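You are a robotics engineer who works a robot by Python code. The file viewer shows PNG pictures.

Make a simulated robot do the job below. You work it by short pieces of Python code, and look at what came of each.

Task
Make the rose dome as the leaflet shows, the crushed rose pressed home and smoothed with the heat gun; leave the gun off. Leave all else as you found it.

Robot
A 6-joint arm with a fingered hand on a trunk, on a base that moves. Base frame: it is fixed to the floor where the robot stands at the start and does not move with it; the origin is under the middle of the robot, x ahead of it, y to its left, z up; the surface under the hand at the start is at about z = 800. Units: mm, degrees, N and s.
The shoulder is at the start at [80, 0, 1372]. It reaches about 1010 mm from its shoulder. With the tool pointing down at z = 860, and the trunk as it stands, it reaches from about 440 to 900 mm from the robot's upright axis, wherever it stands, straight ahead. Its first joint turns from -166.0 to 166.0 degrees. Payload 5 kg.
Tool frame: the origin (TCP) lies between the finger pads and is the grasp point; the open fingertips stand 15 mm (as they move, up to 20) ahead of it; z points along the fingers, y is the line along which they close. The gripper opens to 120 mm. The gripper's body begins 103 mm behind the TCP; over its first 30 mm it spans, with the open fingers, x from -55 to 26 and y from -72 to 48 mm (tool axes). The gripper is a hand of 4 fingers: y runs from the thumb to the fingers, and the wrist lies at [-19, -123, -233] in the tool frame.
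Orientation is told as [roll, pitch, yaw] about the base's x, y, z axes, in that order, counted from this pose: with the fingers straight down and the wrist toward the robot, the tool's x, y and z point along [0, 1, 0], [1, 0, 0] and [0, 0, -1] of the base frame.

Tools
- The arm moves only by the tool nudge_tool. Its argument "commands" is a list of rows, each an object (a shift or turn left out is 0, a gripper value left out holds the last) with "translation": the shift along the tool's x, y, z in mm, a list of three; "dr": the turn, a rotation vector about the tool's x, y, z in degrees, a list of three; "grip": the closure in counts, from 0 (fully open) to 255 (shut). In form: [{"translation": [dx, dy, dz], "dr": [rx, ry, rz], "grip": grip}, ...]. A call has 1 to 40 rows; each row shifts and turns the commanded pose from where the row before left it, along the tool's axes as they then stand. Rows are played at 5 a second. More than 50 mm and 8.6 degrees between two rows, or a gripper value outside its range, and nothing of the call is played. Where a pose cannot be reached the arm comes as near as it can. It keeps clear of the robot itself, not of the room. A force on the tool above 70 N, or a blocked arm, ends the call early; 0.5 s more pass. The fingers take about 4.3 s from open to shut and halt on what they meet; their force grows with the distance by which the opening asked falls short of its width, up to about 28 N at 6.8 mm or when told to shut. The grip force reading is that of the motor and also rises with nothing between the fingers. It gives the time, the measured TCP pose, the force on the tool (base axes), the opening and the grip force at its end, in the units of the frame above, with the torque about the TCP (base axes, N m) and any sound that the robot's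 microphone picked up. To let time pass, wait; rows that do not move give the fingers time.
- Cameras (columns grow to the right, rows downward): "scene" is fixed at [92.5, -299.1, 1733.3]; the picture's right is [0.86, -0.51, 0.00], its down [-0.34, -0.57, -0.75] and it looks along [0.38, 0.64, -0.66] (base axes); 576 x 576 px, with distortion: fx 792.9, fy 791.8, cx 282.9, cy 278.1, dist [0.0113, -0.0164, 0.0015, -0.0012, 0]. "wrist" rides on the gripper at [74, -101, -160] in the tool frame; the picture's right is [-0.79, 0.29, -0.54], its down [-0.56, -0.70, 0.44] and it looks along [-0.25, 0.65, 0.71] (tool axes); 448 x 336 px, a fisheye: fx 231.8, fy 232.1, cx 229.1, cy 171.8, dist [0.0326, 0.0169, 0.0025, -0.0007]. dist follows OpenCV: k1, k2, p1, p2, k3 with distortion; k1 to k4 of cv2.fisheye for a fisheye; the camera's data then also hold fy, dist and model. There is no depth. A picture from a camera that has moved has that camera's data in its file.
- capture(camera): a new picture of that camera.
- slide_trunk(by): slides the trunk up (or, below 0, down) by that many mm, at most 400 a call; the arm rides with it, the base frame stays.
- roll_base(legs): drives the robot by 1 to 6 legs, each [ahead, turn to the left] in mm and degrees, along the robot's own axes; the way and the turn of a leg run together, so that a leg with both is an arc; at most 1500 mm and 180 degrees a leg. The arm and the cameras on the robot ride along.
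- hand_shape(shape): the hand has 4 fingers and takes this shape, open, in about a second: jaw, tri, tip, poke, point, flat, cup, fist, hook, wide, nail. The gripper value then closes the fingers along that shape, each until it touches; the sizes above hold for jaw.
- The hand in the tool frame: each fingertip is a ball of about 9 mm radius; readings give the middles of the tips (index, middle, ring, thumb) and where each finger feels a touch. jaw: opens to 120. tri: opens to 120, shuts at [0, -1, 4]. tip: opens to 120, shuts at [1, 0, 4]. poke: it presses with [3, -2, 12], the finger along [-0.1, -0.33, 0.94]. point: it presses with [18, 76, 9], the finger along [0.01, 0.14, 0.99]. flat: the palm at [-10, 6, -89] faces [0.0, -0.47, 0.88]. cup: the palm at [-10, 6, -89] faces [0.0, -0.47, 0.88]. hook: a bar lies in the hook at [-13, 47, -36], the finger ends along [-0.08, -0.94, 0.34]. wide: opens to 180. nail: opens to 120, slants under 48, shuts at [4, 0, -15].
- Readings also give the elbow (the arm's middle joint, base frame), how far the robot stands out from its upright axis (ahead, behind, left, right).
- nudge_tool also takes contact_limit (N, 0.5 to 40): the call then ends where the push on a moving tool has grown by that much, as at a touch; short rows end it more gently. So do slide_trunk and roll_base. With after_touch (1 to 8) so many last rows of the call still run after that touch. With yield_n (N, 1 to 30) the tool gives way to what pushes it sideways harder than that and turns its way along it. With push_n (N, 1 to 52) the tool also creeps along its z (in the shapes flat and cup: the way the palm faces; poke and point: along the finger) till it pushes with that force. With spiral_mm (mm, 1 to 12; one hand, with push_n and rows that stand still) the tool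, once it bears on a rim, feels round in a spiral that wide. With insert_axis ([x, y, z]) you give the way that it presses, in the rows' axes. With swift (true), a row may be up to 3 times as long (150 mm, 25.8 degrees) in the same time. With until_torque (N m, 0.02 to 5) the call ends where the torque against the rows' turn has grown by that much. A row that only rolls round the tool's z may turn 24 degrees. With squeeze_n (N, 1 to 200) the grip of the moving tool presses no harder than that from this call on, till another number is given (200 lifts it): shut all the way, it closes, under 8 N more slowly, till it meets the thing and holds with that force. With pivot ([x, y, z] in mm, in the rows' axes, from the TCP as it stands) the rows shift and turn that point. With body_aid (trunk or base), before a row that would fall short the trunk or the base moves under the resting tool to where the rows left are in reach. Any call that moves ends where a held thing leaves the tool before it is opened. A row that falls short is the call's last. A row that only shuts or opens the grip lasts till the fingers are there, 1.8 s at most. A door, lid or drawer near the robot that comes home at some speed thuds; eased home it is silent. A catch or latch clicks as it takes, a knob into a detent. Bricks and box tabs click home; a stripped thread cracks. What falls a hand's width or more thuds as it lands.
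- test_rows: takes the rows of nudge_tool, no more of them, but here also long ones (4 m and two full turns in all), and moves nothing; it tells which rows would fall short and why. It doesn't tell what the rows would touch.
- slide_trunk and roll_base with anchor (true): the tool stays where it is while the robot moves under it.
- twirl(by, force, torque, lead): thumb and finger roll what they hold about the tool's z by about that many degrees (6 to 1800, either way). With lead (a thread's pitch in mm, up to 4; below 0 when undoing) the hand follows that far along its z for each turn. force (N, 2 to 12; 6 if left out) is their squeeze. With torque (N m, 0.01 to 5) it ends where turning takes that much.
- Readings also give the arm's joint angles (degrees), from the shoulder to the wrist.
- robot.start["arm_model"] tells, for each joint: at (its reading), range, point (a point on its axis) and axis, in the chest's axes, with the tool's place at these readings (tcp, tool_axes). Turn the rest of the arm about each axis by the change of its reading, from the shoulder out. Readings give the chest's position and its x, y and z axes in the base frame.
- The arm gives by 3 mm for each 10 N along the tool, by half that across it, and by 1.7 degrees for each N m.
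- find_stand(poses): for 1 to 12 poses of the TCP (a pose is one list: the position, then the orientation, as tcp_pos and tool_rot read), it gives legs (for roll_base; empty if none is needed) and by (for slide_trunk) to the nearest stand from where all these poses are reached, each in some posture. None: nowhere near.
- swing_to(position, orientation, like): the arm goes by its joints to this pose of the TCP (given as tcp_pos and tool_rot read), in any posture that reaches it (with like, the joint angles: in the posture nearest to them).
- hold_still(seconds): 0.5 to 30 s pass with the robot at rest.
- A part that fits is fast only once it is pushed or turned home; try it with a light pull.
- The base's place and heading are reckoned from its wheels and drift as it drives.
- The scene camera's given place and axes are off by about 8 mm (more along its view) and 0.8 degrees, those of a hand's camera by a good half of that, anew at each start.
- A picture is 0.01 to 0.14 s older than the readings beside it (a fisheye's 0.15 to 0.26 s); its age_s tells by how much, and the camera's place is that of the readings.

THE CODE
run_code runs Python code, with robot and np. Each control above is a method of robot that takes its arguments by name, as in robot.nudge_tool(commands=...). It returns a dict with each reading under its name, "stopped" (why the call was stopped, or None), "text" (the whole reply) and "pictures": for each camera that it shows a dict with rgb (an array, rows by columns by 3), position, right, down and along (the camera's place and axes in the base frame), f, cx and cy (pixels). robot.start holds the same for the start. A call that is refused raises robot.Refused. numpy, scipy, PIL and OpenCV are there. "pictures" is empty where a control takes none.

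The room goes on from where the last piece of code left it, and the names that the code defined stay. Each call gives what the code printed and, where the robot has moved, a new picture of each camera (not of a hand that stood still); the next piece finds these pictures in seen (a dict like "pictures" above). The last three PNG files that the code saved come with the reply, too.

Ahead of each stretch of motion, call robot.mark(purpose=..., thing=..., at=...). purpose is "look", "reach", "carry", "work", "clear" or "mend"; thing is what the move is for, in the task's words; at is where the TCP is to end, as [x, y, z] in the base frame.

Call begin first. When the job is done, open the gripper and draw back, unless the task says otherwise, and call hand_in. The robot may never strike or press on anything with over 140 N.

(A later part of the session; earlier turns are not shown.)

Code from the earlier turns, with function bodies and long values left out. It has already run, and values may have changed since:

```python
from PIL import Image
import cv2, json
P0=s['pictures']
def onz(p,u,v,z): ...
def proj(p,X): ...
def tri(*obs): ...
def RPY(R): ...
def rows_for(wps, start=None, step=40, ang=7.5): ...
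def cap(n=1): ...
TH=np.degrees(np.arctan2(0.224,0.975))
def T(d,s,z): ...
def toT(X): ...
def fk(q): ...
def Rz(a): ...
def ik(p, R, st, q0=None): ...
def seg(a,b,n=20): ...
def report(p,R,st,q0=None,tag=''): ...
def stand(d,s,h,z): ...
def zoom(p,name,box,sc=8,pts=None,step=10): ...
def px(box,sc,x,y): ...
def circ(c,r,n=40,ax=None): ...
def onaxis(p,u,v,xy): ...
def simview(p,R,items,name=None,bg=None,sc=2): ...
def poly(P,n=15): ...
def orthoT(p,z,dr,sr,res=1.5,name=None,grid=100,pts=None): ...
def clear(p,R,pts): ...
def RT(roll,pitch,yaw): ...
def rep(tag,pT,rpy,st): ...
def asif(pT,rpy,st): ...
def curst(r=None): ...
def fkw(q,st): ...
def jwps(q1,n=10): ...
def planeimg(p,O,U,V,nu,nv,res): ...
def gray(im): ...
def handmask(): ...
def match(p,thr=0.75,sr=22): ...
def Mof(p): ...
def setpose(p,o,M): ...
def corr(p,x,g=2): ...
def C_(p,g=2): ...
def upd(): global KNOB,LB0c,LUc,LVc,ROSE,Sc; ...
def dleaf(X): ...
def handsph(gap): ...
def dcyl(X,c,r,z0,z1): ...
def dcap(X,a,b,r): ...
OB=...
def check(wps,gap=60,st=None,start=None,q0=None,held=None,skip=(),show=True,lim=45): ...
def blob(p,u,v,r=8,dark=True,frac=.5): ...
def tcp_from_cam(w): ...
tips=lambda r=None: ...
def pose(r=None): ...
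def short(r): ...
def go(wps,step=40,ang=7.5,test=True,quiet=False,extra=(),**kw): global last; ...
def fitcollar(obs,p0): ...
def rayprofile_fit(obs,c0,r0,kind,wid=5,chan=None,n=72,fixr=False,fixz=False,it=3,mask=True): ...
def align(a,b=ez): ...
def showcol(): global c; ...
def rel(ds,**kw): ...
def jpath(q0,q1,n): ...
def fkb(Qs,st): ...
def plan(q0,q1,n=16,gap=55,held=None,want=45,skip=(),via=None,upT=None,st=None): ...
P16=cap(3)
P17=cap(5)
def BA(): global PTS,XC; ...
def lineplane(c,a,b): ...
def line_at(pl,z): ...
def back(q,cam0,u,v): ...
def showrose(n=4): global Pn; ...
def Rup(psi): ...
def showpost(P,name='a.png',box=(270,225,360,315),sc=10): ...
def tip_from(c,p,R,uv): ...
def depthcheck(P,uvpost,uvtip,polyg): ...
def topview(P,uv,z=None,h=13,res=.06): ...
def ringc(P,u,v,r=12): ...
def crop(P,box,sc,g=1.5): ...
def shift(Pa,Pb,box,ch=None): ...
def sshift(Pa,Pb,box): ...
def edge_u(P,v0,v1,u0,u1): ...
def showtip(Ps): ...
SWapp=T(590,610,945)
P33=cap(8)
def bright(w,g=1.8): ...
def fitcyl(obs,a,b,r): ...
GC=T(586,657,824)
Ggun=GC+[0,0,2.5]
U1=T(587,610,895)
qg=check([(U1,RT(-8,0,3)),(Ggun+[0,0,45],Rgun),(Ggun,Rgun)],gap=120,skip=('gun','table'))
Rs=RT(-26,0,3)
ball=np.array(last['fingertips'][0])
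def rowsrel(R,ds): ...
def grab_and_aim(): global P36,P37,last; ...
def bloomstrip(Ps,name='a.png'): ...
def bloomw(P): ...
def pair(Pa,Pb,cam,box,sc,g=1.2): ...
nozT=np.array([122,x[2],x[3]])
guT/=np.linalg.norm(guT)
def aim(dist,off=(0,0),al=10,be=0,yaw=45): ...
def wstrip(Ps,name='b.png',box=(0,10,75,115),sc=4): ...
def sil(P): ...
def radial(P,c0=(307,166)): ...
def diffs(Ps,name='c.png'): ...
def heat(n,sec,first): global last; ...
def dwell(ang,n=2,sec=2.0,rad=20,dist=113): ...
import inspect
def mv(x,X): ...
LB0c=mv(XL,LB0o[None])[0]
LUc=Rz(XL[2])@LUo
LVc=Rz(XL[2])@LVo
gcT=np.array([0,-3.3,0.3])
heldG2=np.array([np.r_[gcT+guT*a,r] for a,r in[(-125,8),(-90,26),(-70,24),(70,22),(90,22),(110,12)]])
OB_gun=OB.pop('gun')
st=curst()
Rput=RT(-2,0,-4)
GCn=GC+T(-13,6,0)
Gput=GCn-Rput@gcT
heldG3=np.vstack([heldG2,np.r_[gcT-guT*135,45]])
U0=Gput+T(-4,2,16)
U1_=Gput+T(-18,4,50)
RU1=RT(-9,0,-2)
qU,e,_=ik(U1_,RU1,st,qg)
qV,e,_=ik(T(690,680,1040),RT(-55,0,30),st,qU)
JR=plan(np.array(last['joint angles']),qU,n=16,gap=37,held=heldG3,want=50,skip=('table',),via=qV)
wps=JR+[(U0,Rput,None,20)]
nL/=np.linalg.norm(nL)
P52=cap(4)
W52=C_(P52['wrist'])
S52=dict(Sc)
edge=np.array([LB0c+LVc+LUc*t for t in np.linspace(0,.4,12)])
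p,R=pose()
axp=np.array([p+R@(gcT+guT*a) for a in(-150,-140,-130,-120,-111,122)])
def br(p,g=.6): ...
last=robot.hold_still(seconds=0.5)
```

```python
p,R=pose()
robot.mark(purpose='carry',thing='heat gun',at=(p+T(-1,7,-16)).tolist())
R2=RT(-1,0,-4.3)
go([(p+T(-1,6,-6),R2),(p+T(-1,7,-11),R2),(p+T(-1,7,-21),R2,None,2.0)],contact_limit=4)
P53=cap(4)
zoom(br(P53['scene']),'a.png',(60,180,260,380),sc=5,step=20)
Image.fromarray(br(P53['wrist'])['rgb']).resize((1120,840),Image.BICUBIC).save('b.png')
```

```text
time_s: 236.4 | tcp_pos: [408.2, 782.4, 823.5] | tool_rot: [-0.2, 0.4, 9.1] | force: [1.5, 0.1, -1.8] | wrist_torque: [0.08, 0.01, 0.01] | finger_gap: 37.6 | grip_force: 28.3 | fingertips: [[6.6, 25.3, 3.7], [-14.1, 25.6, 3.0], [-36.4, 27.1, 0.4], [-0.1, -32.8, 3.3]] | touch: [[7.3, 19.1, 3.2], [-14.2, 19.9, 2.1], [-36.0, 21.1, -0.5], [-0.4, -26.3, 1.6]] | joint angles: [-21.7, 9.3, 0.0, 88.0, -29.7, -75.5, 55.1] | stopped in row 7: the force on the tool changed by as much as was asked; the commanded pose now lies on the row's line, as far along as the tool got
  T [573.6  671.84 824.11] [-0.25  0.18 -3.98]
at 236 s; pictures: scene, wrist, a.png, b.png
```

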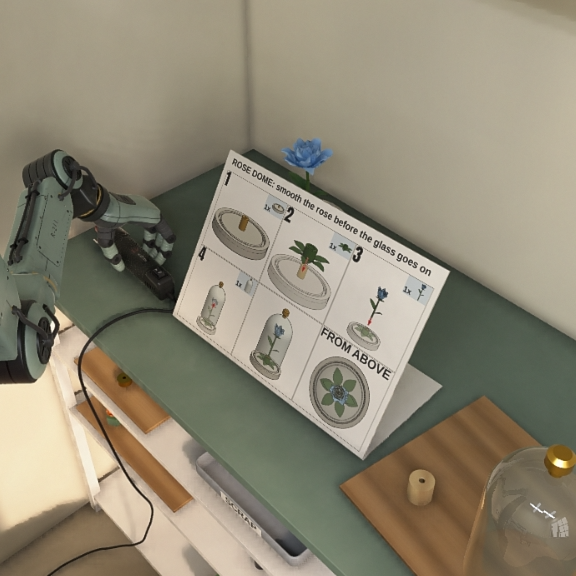

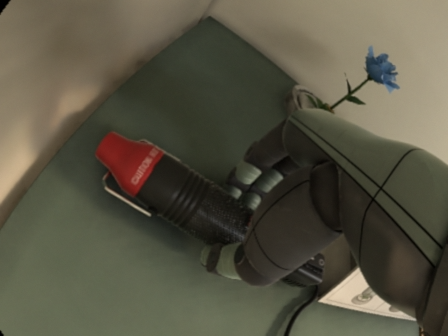

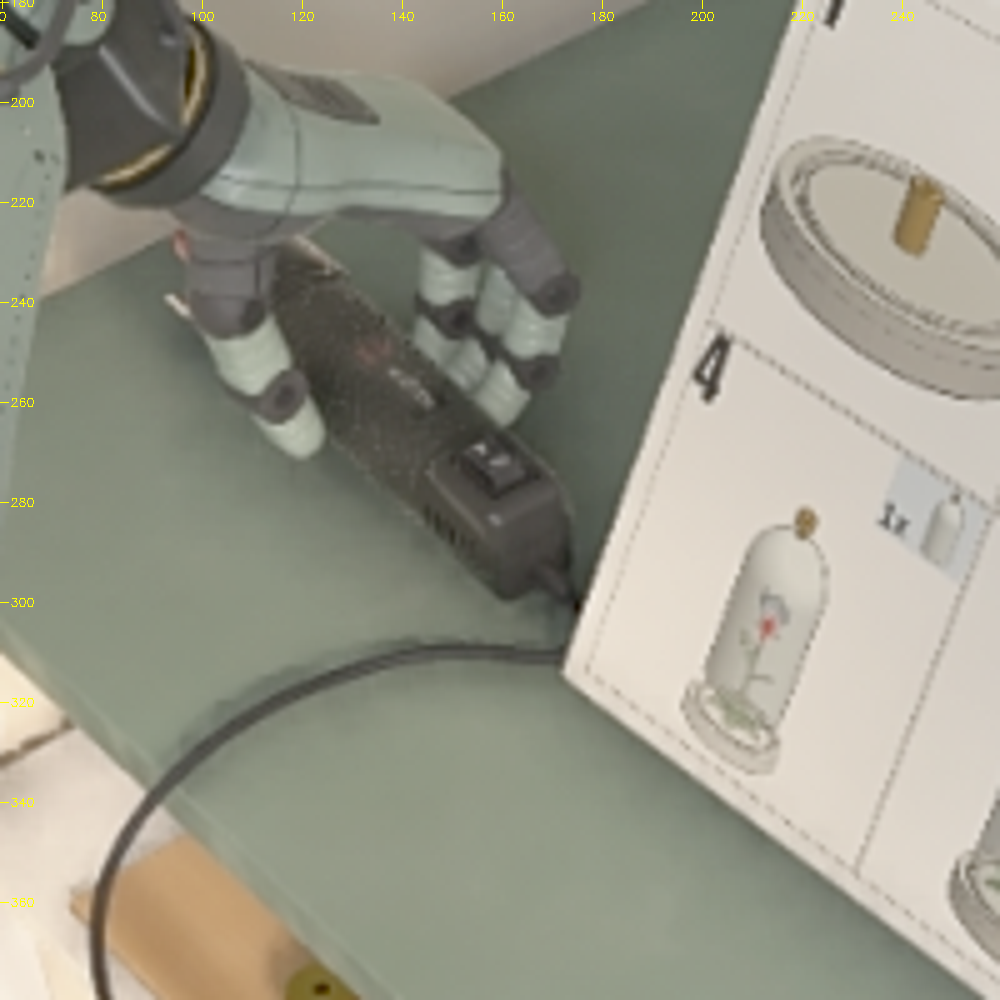

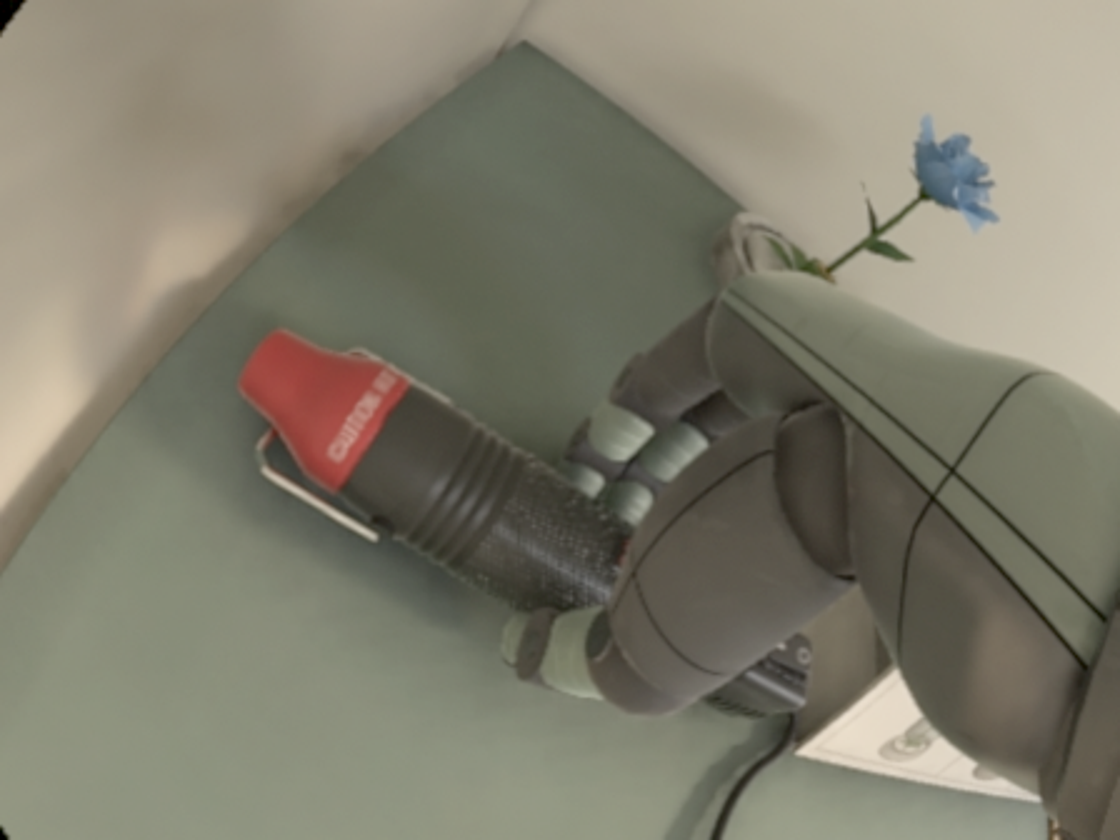

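```python
W53=C_(P53['wrist']);S53=dict(Sc);S53['rgb']=P53['scene']['rgb']
print(toT(onz(W53,321.3,262.0,849.5)),toT(onz(W53,321.3,262.0,852)),toT(onz(S53,160.5+1.8,273.5-.5,851)))
Oe=onz(W53,321.3,262.0,851)
zoom(br(S53),'a.png',(135,250,185,305),sc=16,pts=[Oe],step=5)
zoom(br(W53),'b.png',(290,240,340,290),sc=16,pts=[Oe],step=5)
p,R=pose()
print(ball,toT(U1),RPY(Rs)-[0,0,TH],toT(SWapp) if np.ndim(SWapp)==1 else '')
Rs2=RT(-28,0,-2)
A_=Oe+[0,0,10+38]-Rs2@ball
w=[(p+T(0,-2,35),R),(p+T(-2,-18,62),RT(-8,0,-3)),((p+A_)/2+T(0,-10,40),RT(-18,0,-2.5)),(A_,Rs2)]
GA=p+R@(gcT-guT*90);GB=p+R@(gcT+guT*100);OB['gun']=OB_gun
check(w,gap=66,lim=60)
check([(Oe+[0,0,5]-Rs2@ball,Rs2)],gap=0,start=(A_,Rs2),lim=60)
```

```text
[565.1  572.68 849.5 ] [563.52 575.95 852.  ] [561.08 572.75 851.  ]
[4.1 0.8 3.6] [587. 610. 895.] [-26.   0.   3.] [590. 610. 945.]
[574. 670. 859.] q [-22.  10.  94. -29. -81.  52.] err 0 {'wallL': (45, 'cam'), 'table': (23, 'finger'), 'gun': (8, 'thumb')}
[572. 654. 886.] q [-23.  11.  96. -33. -89.  46.] err 0 {'wallL': (42, 'cam'), 'table': (54, 'finger'), 'gun': (27, 'thumb')}
[568. 612. 904.] q [-23.  11.  98. -39. -95.  38.] err 0 {'leaflet': (44, 'finger'), 'wallL': (50, 'cam'), 'gun': (46, 'finger')}
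[563. 573. 904.] q [-23.  10.  97. -46. -99.  32.] err 0 {'leaflet': (8, 'finger'), 'gun': (54, 'finger')}
[563. 573. 861.] q [-23.  10.  91. -45. -94.  37.] err 0 {'leaflet': (13, 'finger'), 'table': (40, 'finger'), 'gun': (1, 'finger')}
at 236 s; pictures: a.png, b.png
```

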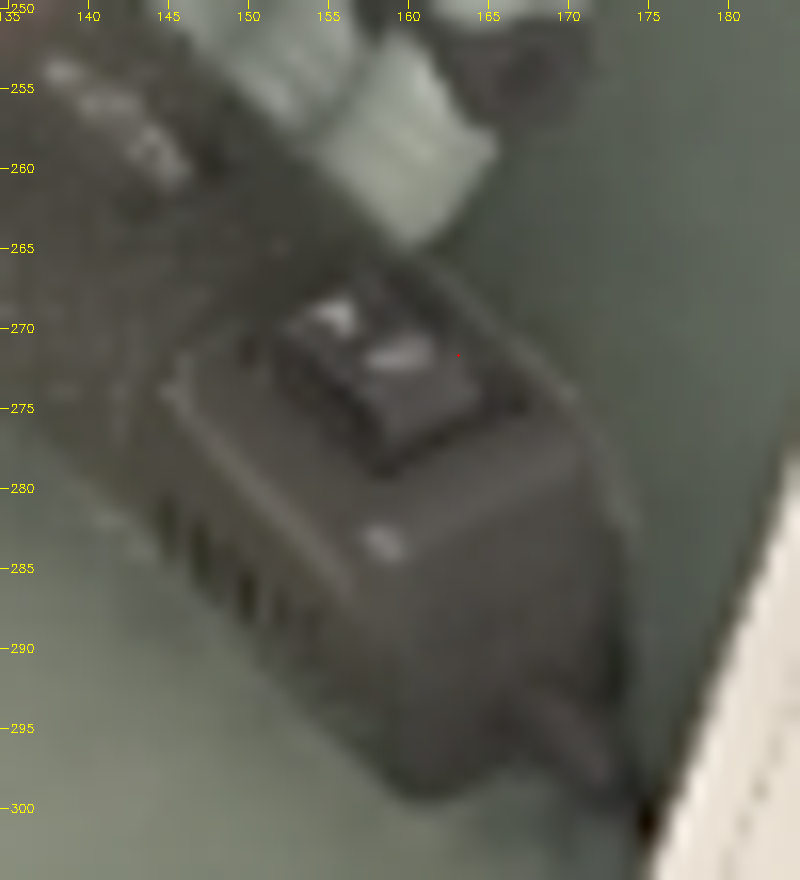

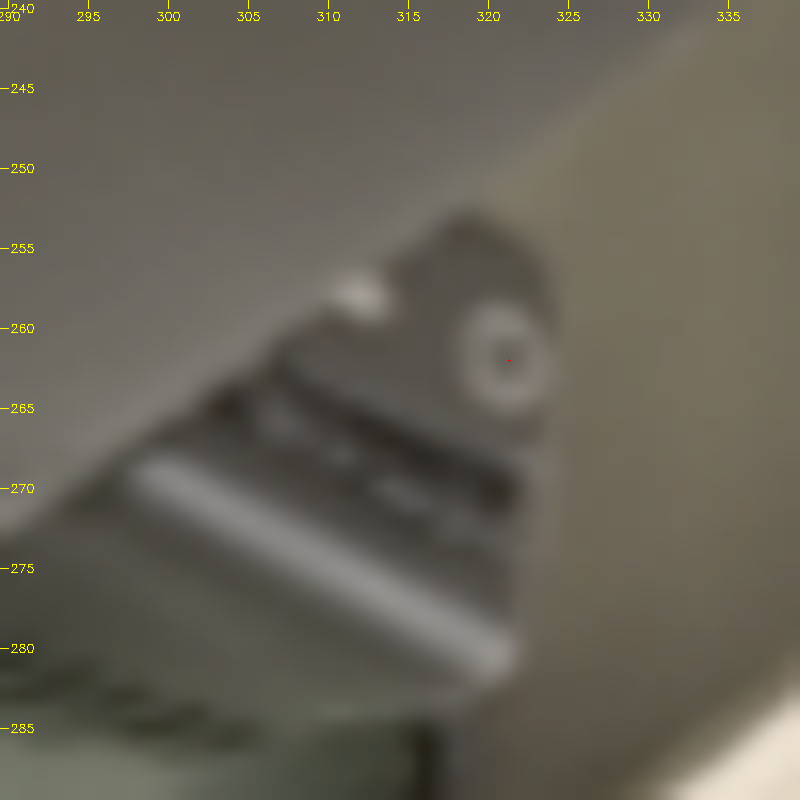

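```python
Oe=T(563.2,576,852)
Rs2=RT(-30,0,10)
A_=T(567,606,900)
w=[(p+T(0,-1,30),R,120,30),(p+T(-2,-16,58),RT(-9,0,0)),(p+T(-4,-40,72),RT(-19,0,5)),(A_,Rs2)]
check(w,gap=66,lim=60)
check([(A_,Rs2)],gap=120,start=(A_,Rs2),lim=60)
check([(Oe+[0,0,30]-Rs2@ball,Rs2),(Oe+[0,0,5]-Rs2@ball,Rs2)],gap=0,start=(A_,Rs2),lim=60)
rows=[{'grip':135}]+rows_for(w)
print(robot.test_rows(commands=rows)['text'])
robot.mark(purpose='clear',thing='heat gun',at=A_.tolist())
last=robot.nudge_tool(commands=rows);short(last)
robot.mark(purpose='reach',thing='heat gun switch',at=(Oe+[0,0,16]-Rs2@ball).tolist())
last=robot.hand_shape(shape='poke');short(last)
P54=cap(4);W54=C_(P54['wrist']);S54=dict(Sc);S54['rgb']=P54['scene']['rgb']
zoom(br(S54),'a.png',(80,200,200,320),sc=8,pts=[Oe],step=10)
u,v=proj(W54,Oe)[0].round().astype(int)
zoom(br(W54),'b.png',(u-60,v-60,u+60,v+60),sc=8,pts=[Oe],step=10)
```

```text
[574. 671. 854.] q [-22.  10.  93. -29. -80.  53.] err 0 {'wallL': (45, 'cam'), 'table': (21, 'finger'), 'gun': (7, 'thumb')}
[572. 656. 882.] q [-23.  11.  95. -33. -87.  43.] err 0 {'wallL': (43, 'cam'), 'table': (49, 'finger'), 'gun': (23, 'thumb')}
[570. 632. 896.] q [-24.  11.  96. -38. -91.  34.] err 0 {'wallL': (46, 'cam'), 'gun': (39, 'finger')}
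[567. 606. 900.] q [-26.  11.  96. -45. -92.  26.] err 0 {'leaflet': (49, 'finger'), 'wallL': (57, 'cam'), 'gun': (46, 'finger')}
[567. 606. 900.] q [-26.  11.  96. -45. -92.  26.] err 0 {}
[563. 574. 887.] q [-24.   6.  99. -44. -90.  25.] err 0 {'leaflet': (19, 'finger'), 'gun': (26, 'finger')}
[563. 574. 862.] q [-24.   6.  95. -44. -87.  28.] err 0 {'leaflet': (14, 'finger'), 'table': (40, 'finger'), 'gun': (1, 'finger')}
every row is in reach
fingertips at the last pose, as now bent (base frame): [[439.0, 731.0, 892.0], [445.0, 715.0, 903.0], [453.0, 699.0, 917.0], [386.0, 703.0, 895.0]]
time_s: 239.7 | tcp_pos: [415.6, 716.7, 900.0] | tool_rot: [-30.5, 0.2, 22.6] | force: [-0.2, -0.4, -0.3] | wrist_torque: [0.02, 0.05, 0.01] | finger_gap: 62.6 | grip_force: 0.1 | fingertips: [[8.5, 41.0, 5.4], [-14.6, 41.5, 4.6], [-36.5, 41.9, 0.4], [-0.6, -42.3, 2.8]] | joint angles: [-25.9, 10.6, 0.0, 95.3, -45.0, -92.5, 25.8]
  T [564.97 606.25 899.64] [-30.43   0.09   9.71]
time_s: 241.3 | tcp_pos: [415.5, 716.8, 899.9] | tool_rot: [-30.3, 0.2, 22.4] | force: [-0.5, -0.1, 0.2] | wrist_torque: [-0.03, 0.03, 0.02] | finger_gap: 0.0 | grip_force: 0.1 | fingertips: [[3.0, 7.0, 5.0], [-10.8, -3.5, -53.9], [-33.6, -8.1, -59.9], [13.3, 1.1, -44.6]] | joint angles: [-25.8, 10.6, 0.0, 95.3, -45.0, -92.5, 25.9]
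  T [564.82 606.26 899.64] [-30.37   0.11   9.67]
at 241 s; pictures: scene, wrist, a.png, b.png
```

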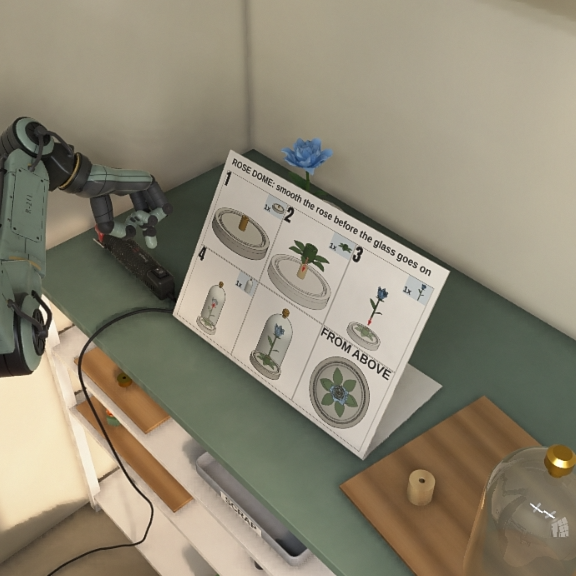

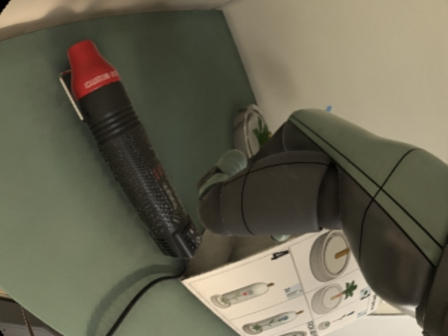

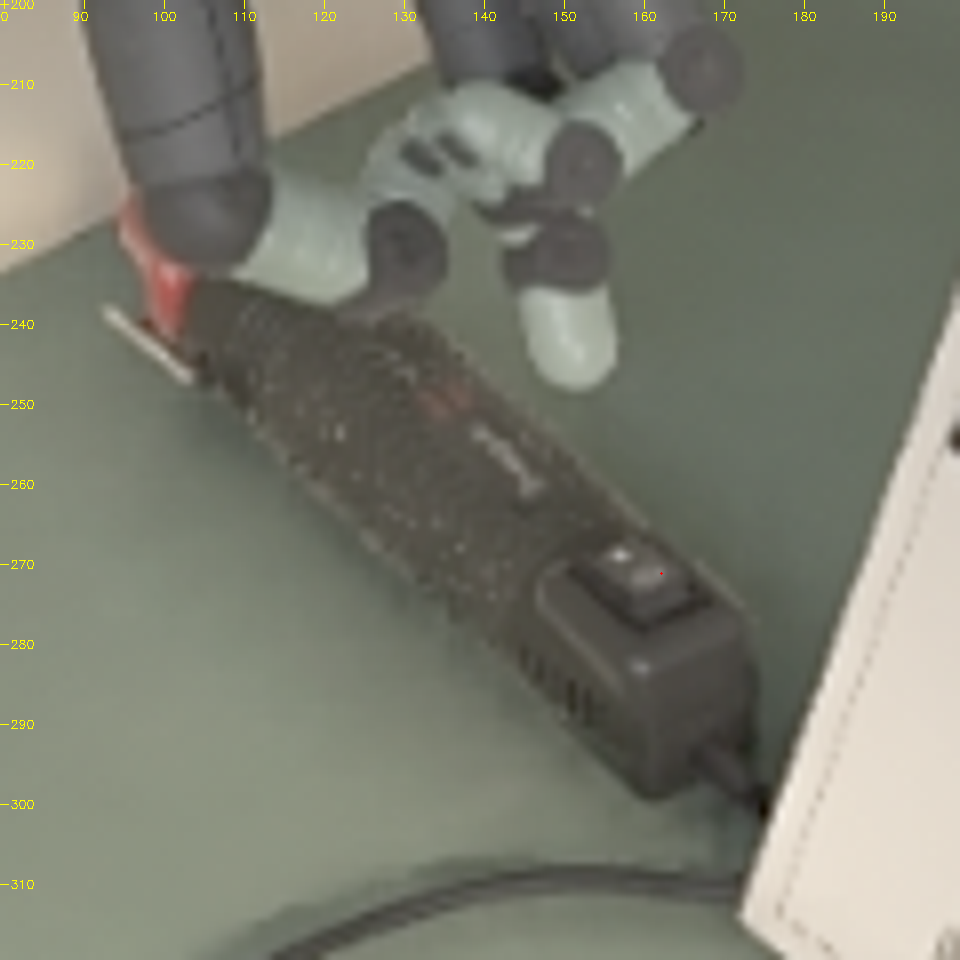

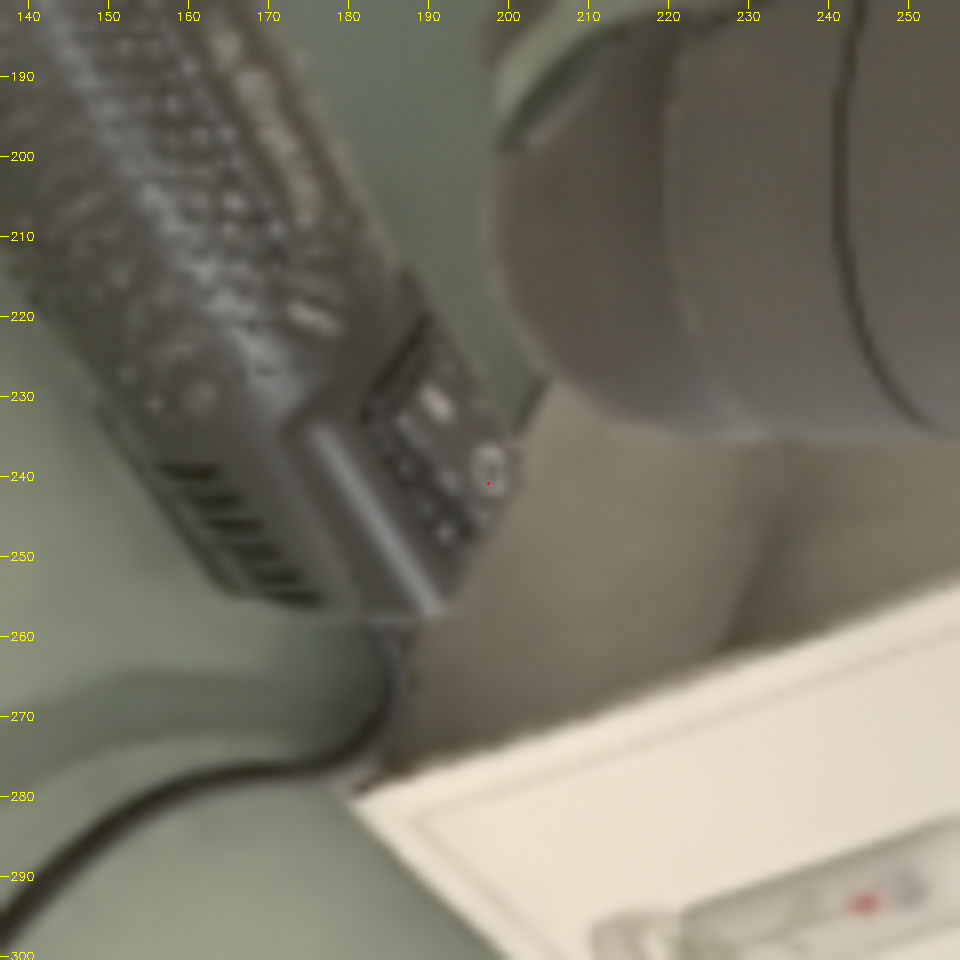

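```python
X,e=tri((W54,197.5,239.3),(S54,160.3+1.8,271.2-.5));print(toT(X),e)
XI,e=tri((W54,191,230.8),(S54,157+1.8,268.7-.5));print(toT(XI),e)
Oe=X+T(0,-1,0);ball=np.array([4.3,.5,4])
tgt=Oe+[0,0,10]-Rs2@ball
go([(tgt+T(0,6,20),Rs2),(tgt+[0,0,7],Rs2)],step=16,extra=[{}])
print('ball',toT(tips()[0]),'O',toT(Oe))
P55=cap(4);W55=C_(P55['wrist']);S55=dict(Sc);S55['rgb']=P55['scene']['rgb']
zoom(br(S55),'a.png',(120,220,210,310),sc=10,pts=[Oe,tips()[0]],step=10)
```

```text
[564.15 577.13 851.9 ] [0.3, 0.3]
[565.33 588.97 849.3 ] [0.2, 0.2]
time_s: 242.3 | tcp_pos: [422.7, 684.8, 873.4] | tool_rot: [-30.1, 0.0, 23.0] | force: [-0.7, 0.3, -0.8] | wrist_torque: [0.05, 0.01, -0.04] | finger_gap: 0.0 | grip_force: 0.0 | fingertips: [[3.7, 0.4, 3.7], [-10.3, -3.9, -54.5], [-33.1, -7.9, -64.9], [7.8, -4.2, -49.0]] | joint angles: [-23.2, 6.1, 0.0, 96.7, -44.2, -87.9, 26.2]
  T [565.67 573.08 874.33] [-30.11  -0.42  10.08]
ball [565.86 574.49 869.27] O [564.15 576.13 851.9 ]
at 242 s; pictures: scene, wrist, a.png
```

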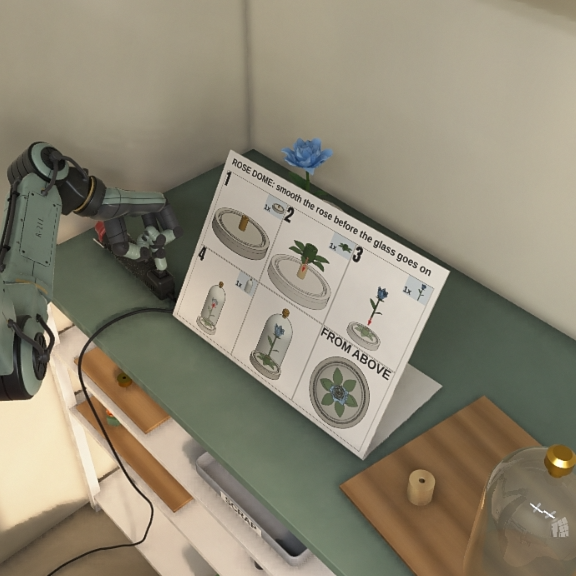

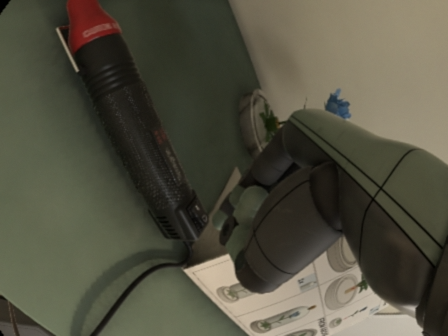

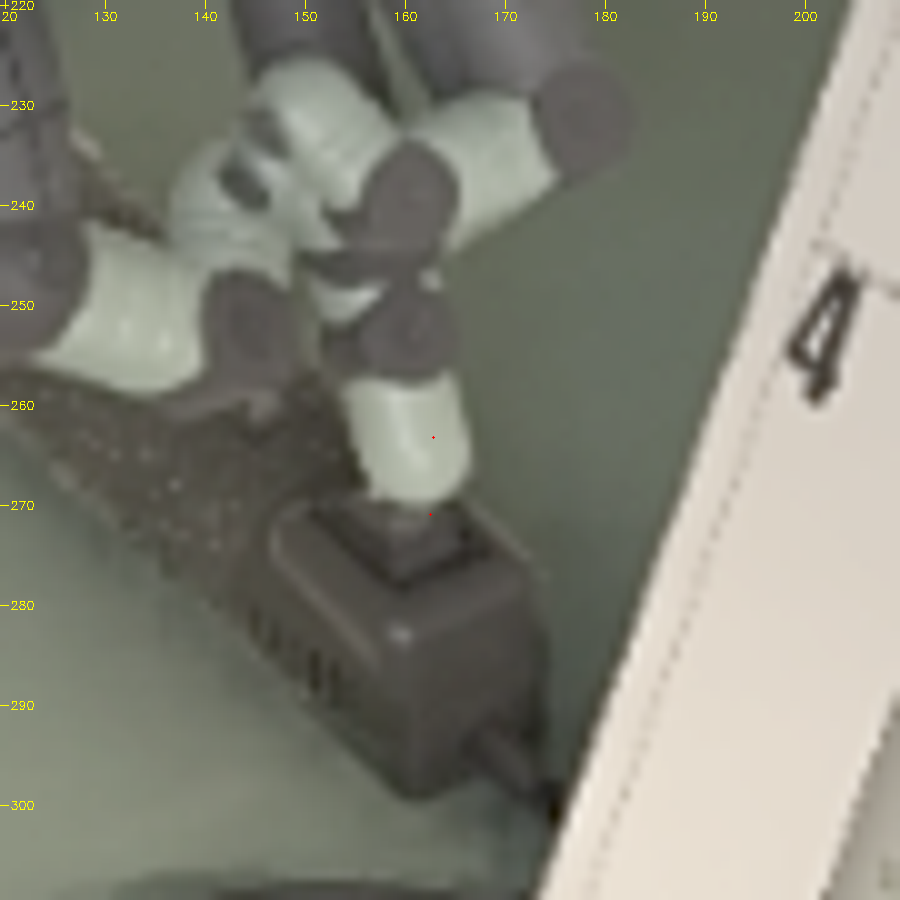

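```python
p,R=pose()
robot.mark(purpose='work',thing='heat gun switch',at=(p+T(-1.5,1.5,-12)).tolist())
go([(p+T(-1.5,1.5,-4),R),(p+T(-1.5,1.5,-16.5),R,None,2.5)],contact_limit=7,after_touch=2,extra=rowsrel(R,[[0,0,14],T(-8,2,22)]))
P56=cap(4);W56=C_(P56['wrist']);S56=dict(Sc);S56['rgb']=P56['scene']['rgb']
def crp(P,cam,X,h=22,sc=14):
    c=C_(P['wrist']) if cam=='wrist' else dict(Sc,rgb=P['scene']['rgb'])
    u,v=proj(c,X)[0].round().astype(int)
    return np.array(Image.fromarray(br(c)['rgb']).crop((u-h,v-h,u+h,v+h)).resize((440,440),Image.BICUBIC))
sw0=T(590,567,850);sw1=Oe+T(0,6,-1)
Image.fromarray(np.vstack([np.hstack([crp(P33,c,sw0,h),crp(P54,c,sw1,h),crp(P56,c,sw1,h)]) for c,h in(('wrist',24),('scene',16))])).save('a.png')
```

```text
time_s: 244.8 | tcp_pos: [413.1, 685.7, 899.2] | tool_rot: [-30.0, -0.2, 23.0] | force: [0.9, 0.6, 0.4] | wrist_torque: [0.01, -0.01, -0.01] | finger_gap: 0.0 | grip_force: 0.1 | fingertips: [[3.7, 0.4, 3.7], [-10.3, -3.9, -54.5], [-33.1, -7.9, -64.9], [7.8, -4.2, -49.0]] | joint angles: [-24.5, 6.2, 0.0, 101.2, -44.5, -91.9, 24.0] | a touch in row 5; it went on from row 7 | heard: click
  T [556.65 576.09 901.73] [-30.04  -0.35  10.01]
at 245 s; pictures: scene, wrist, a.png
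```

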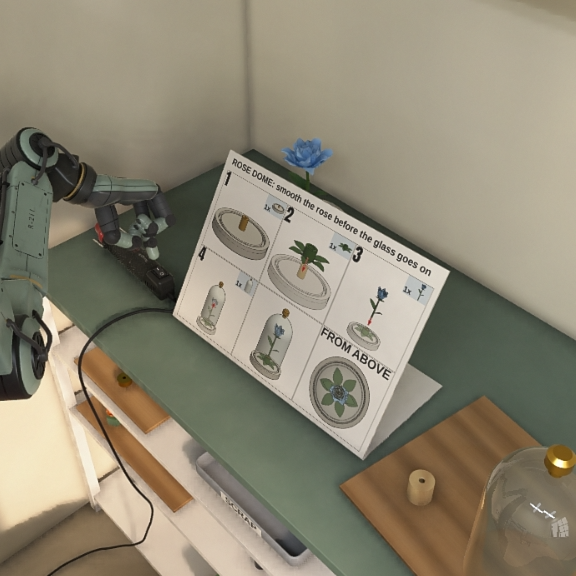

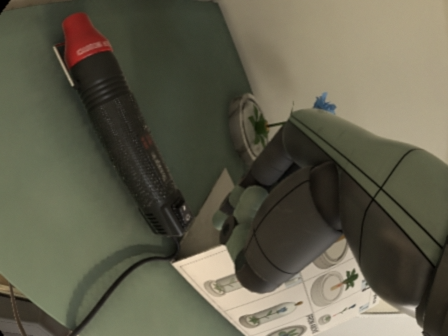

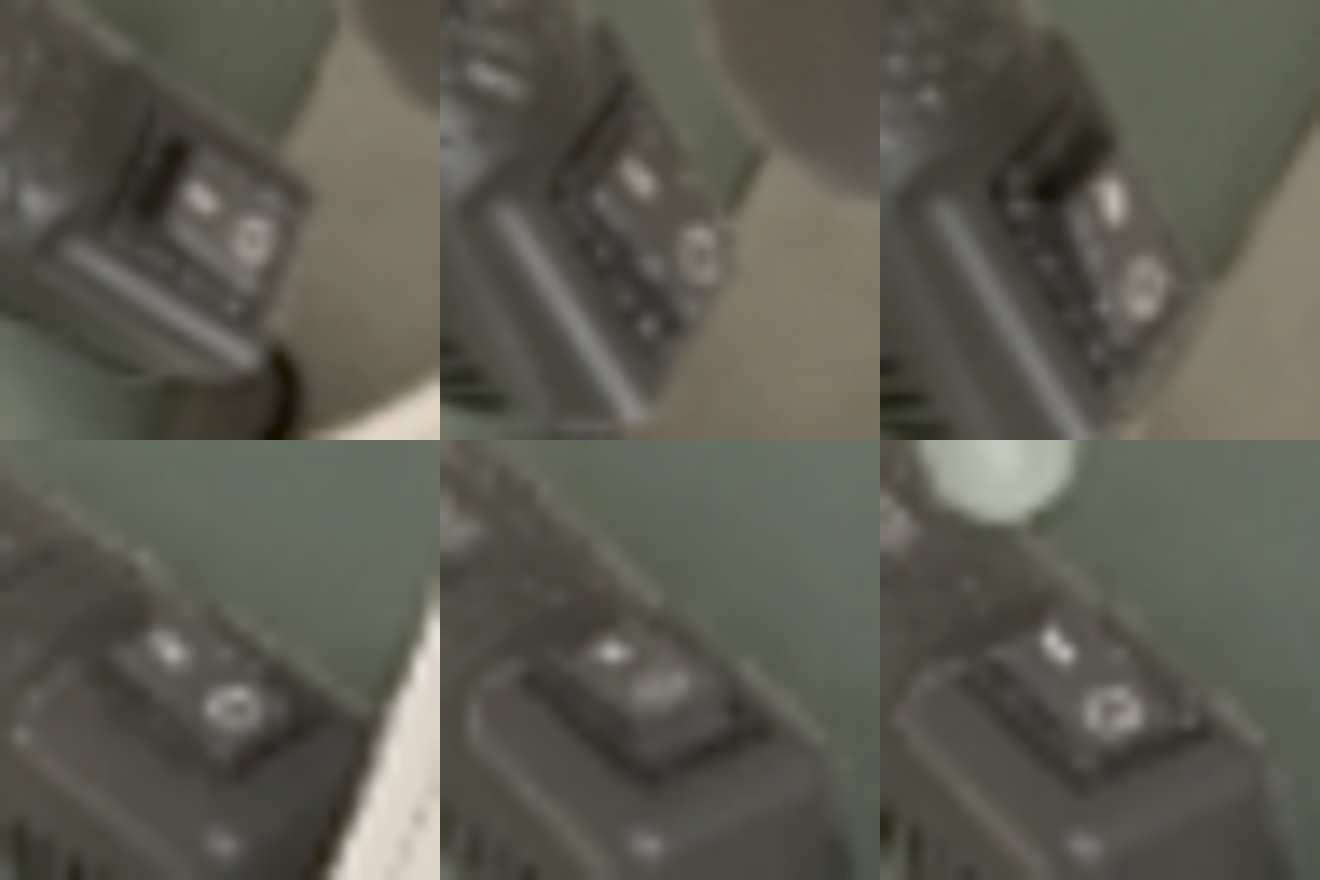

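```python
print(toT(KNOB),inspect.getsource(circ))
zoom(S56,'a.png',(526,435,576,490),sc=18,pts=circ(KNOB,15),step=5)
for nme in ['P0','P1','P2','P3','P4','P15','P16','P17']:
    Pp=globals()[nme]
    for c in Pp:
        try: print(nme,c,proj(Pp[c],KNOB).round(),round(np.linalg.norm(Pp[c]['position']-KNOB)))
        except Exception as e: print(nme,c,e)
Image.fromarray(P0['wrist']['rgb']).resize((1120,840),Image.BICUBIC).save('b.png')
```

```text
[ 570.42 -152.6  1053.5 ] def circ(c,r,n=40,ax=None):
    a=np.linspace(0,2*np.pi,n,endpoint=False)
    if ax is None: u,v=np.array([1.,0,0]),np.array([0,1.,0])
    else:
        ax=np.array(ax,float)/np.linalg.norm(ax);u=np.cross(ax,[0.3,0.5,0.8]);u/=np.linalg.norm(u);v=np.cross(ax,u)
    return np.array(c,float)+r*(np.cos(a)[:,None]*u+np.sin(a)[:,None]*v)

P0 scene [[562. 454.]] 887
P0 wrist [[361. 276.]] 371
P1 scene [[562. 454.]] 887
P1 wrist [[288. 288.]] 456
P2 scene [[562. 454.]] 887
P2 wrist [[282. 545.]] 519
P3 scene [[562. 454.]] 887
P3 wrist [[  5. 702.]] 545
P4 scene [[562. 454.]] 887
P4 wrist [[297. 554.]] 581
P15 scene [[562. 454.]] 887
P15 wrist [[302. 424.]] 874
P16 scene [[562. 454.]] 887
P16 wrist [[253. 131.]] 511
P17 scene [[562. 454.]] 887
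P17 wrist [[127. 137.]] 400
at 245 s; pictures: a.png, b.png
```

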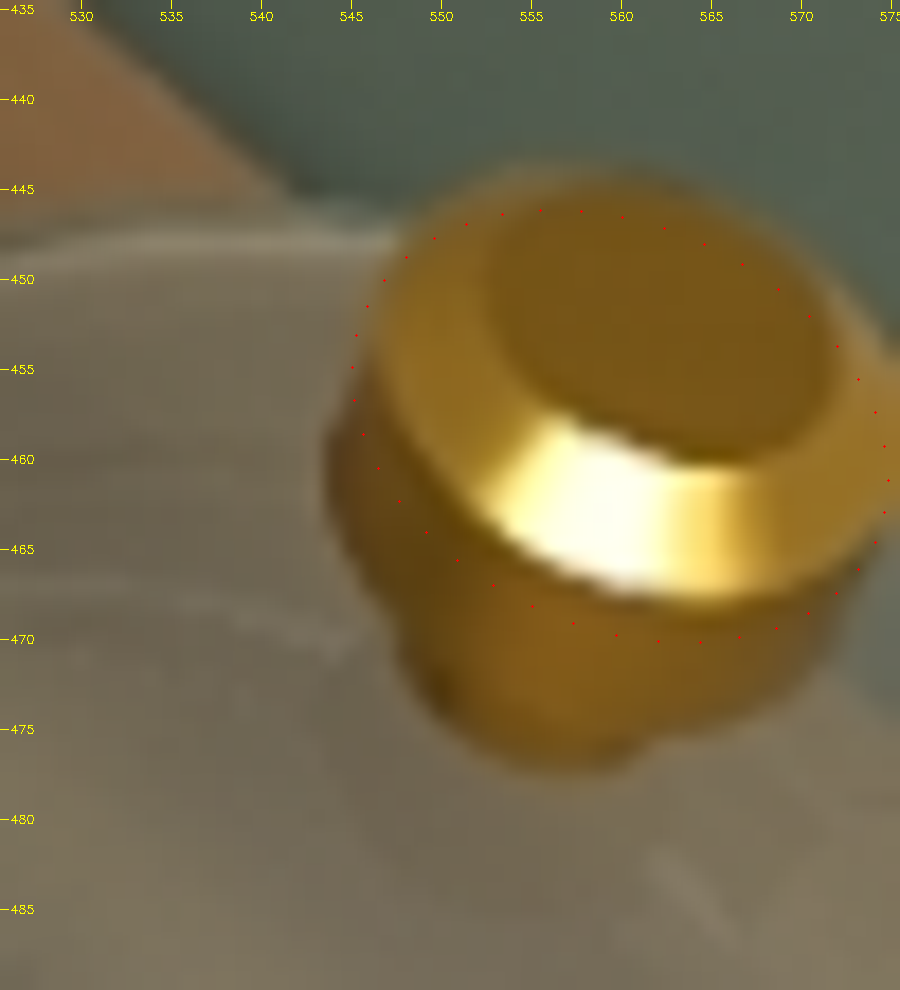

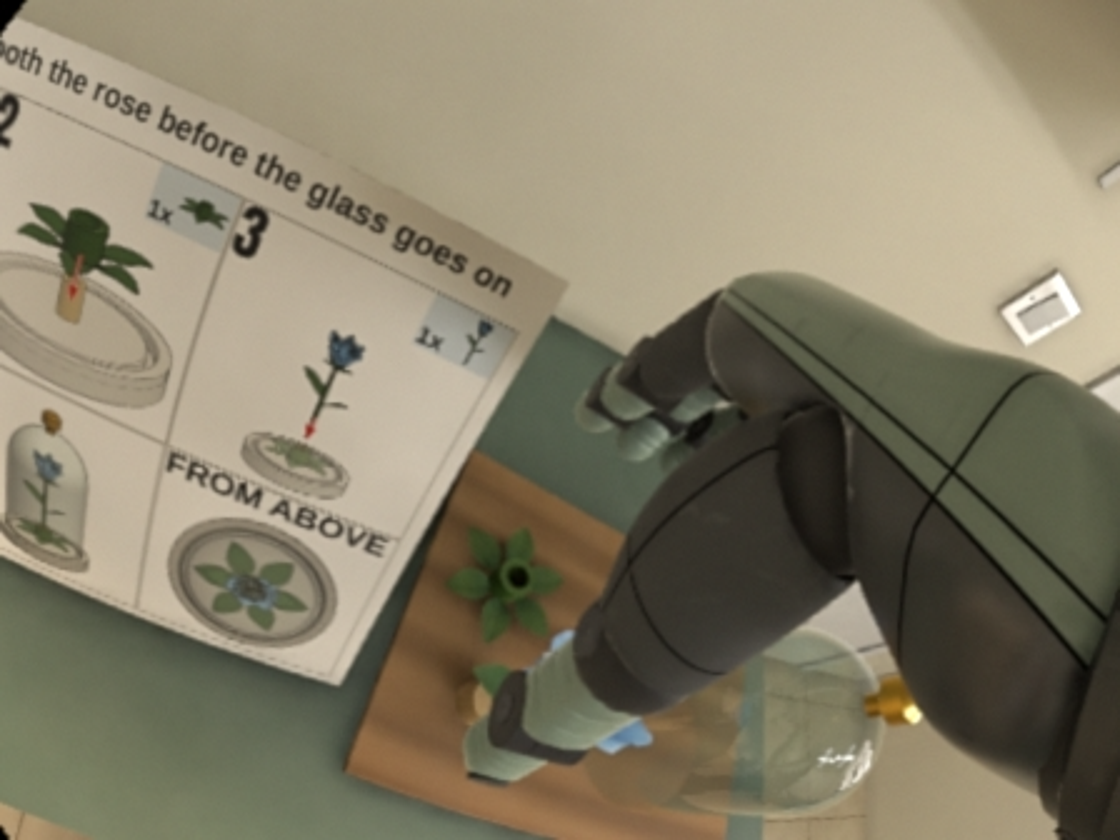

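```python
def knobpts(K):  # K: middle of straight band
    return np.vstack([circ(K+[0,0,z],r,28) for z,r in[(10,10),(5,15),(-5,15),(-10,10),(-20,7)]])
K0=T(570.4,-152.6,1051)
def ov(c,pts,X,h,size=560,g=.8):
    u,v=proj(c,X)[0].round().astype(int);sc=size/(2*h)
    im=np.array(Image.fromarray(br(c,g)['rgb']).crop((u-h,v-h,u+h,v+h)).resize((size,size),Image.BICUBIC))
    if pts is not None:
        for a,b in proj(c,pts): cv2.circle(im,(int(round((a+.5-u+h)*sc)),int(round((b+.5-v+h)*sc))),1,(255,0,0),-1)
    return im
cams=[C_(P16['wrist']),C_(P17['wrist']),S56]
Image.fromarray(np.vstack([np.hstack([ov(c,pp_,K0-[0,0,6],h,500) for c,h in zip(cams,(16,20,26))]) for pp_ in(None,knobpts(K0))])).save('a.png')
Image.fromarray(np.hstack([P16['wrist']['rgb'],P17['wrist']['rgb']])).resize((1792,672),Image.BICUBIC).save('b.png')
```

```text
at 245 s; pictures: a.png, b.png
```

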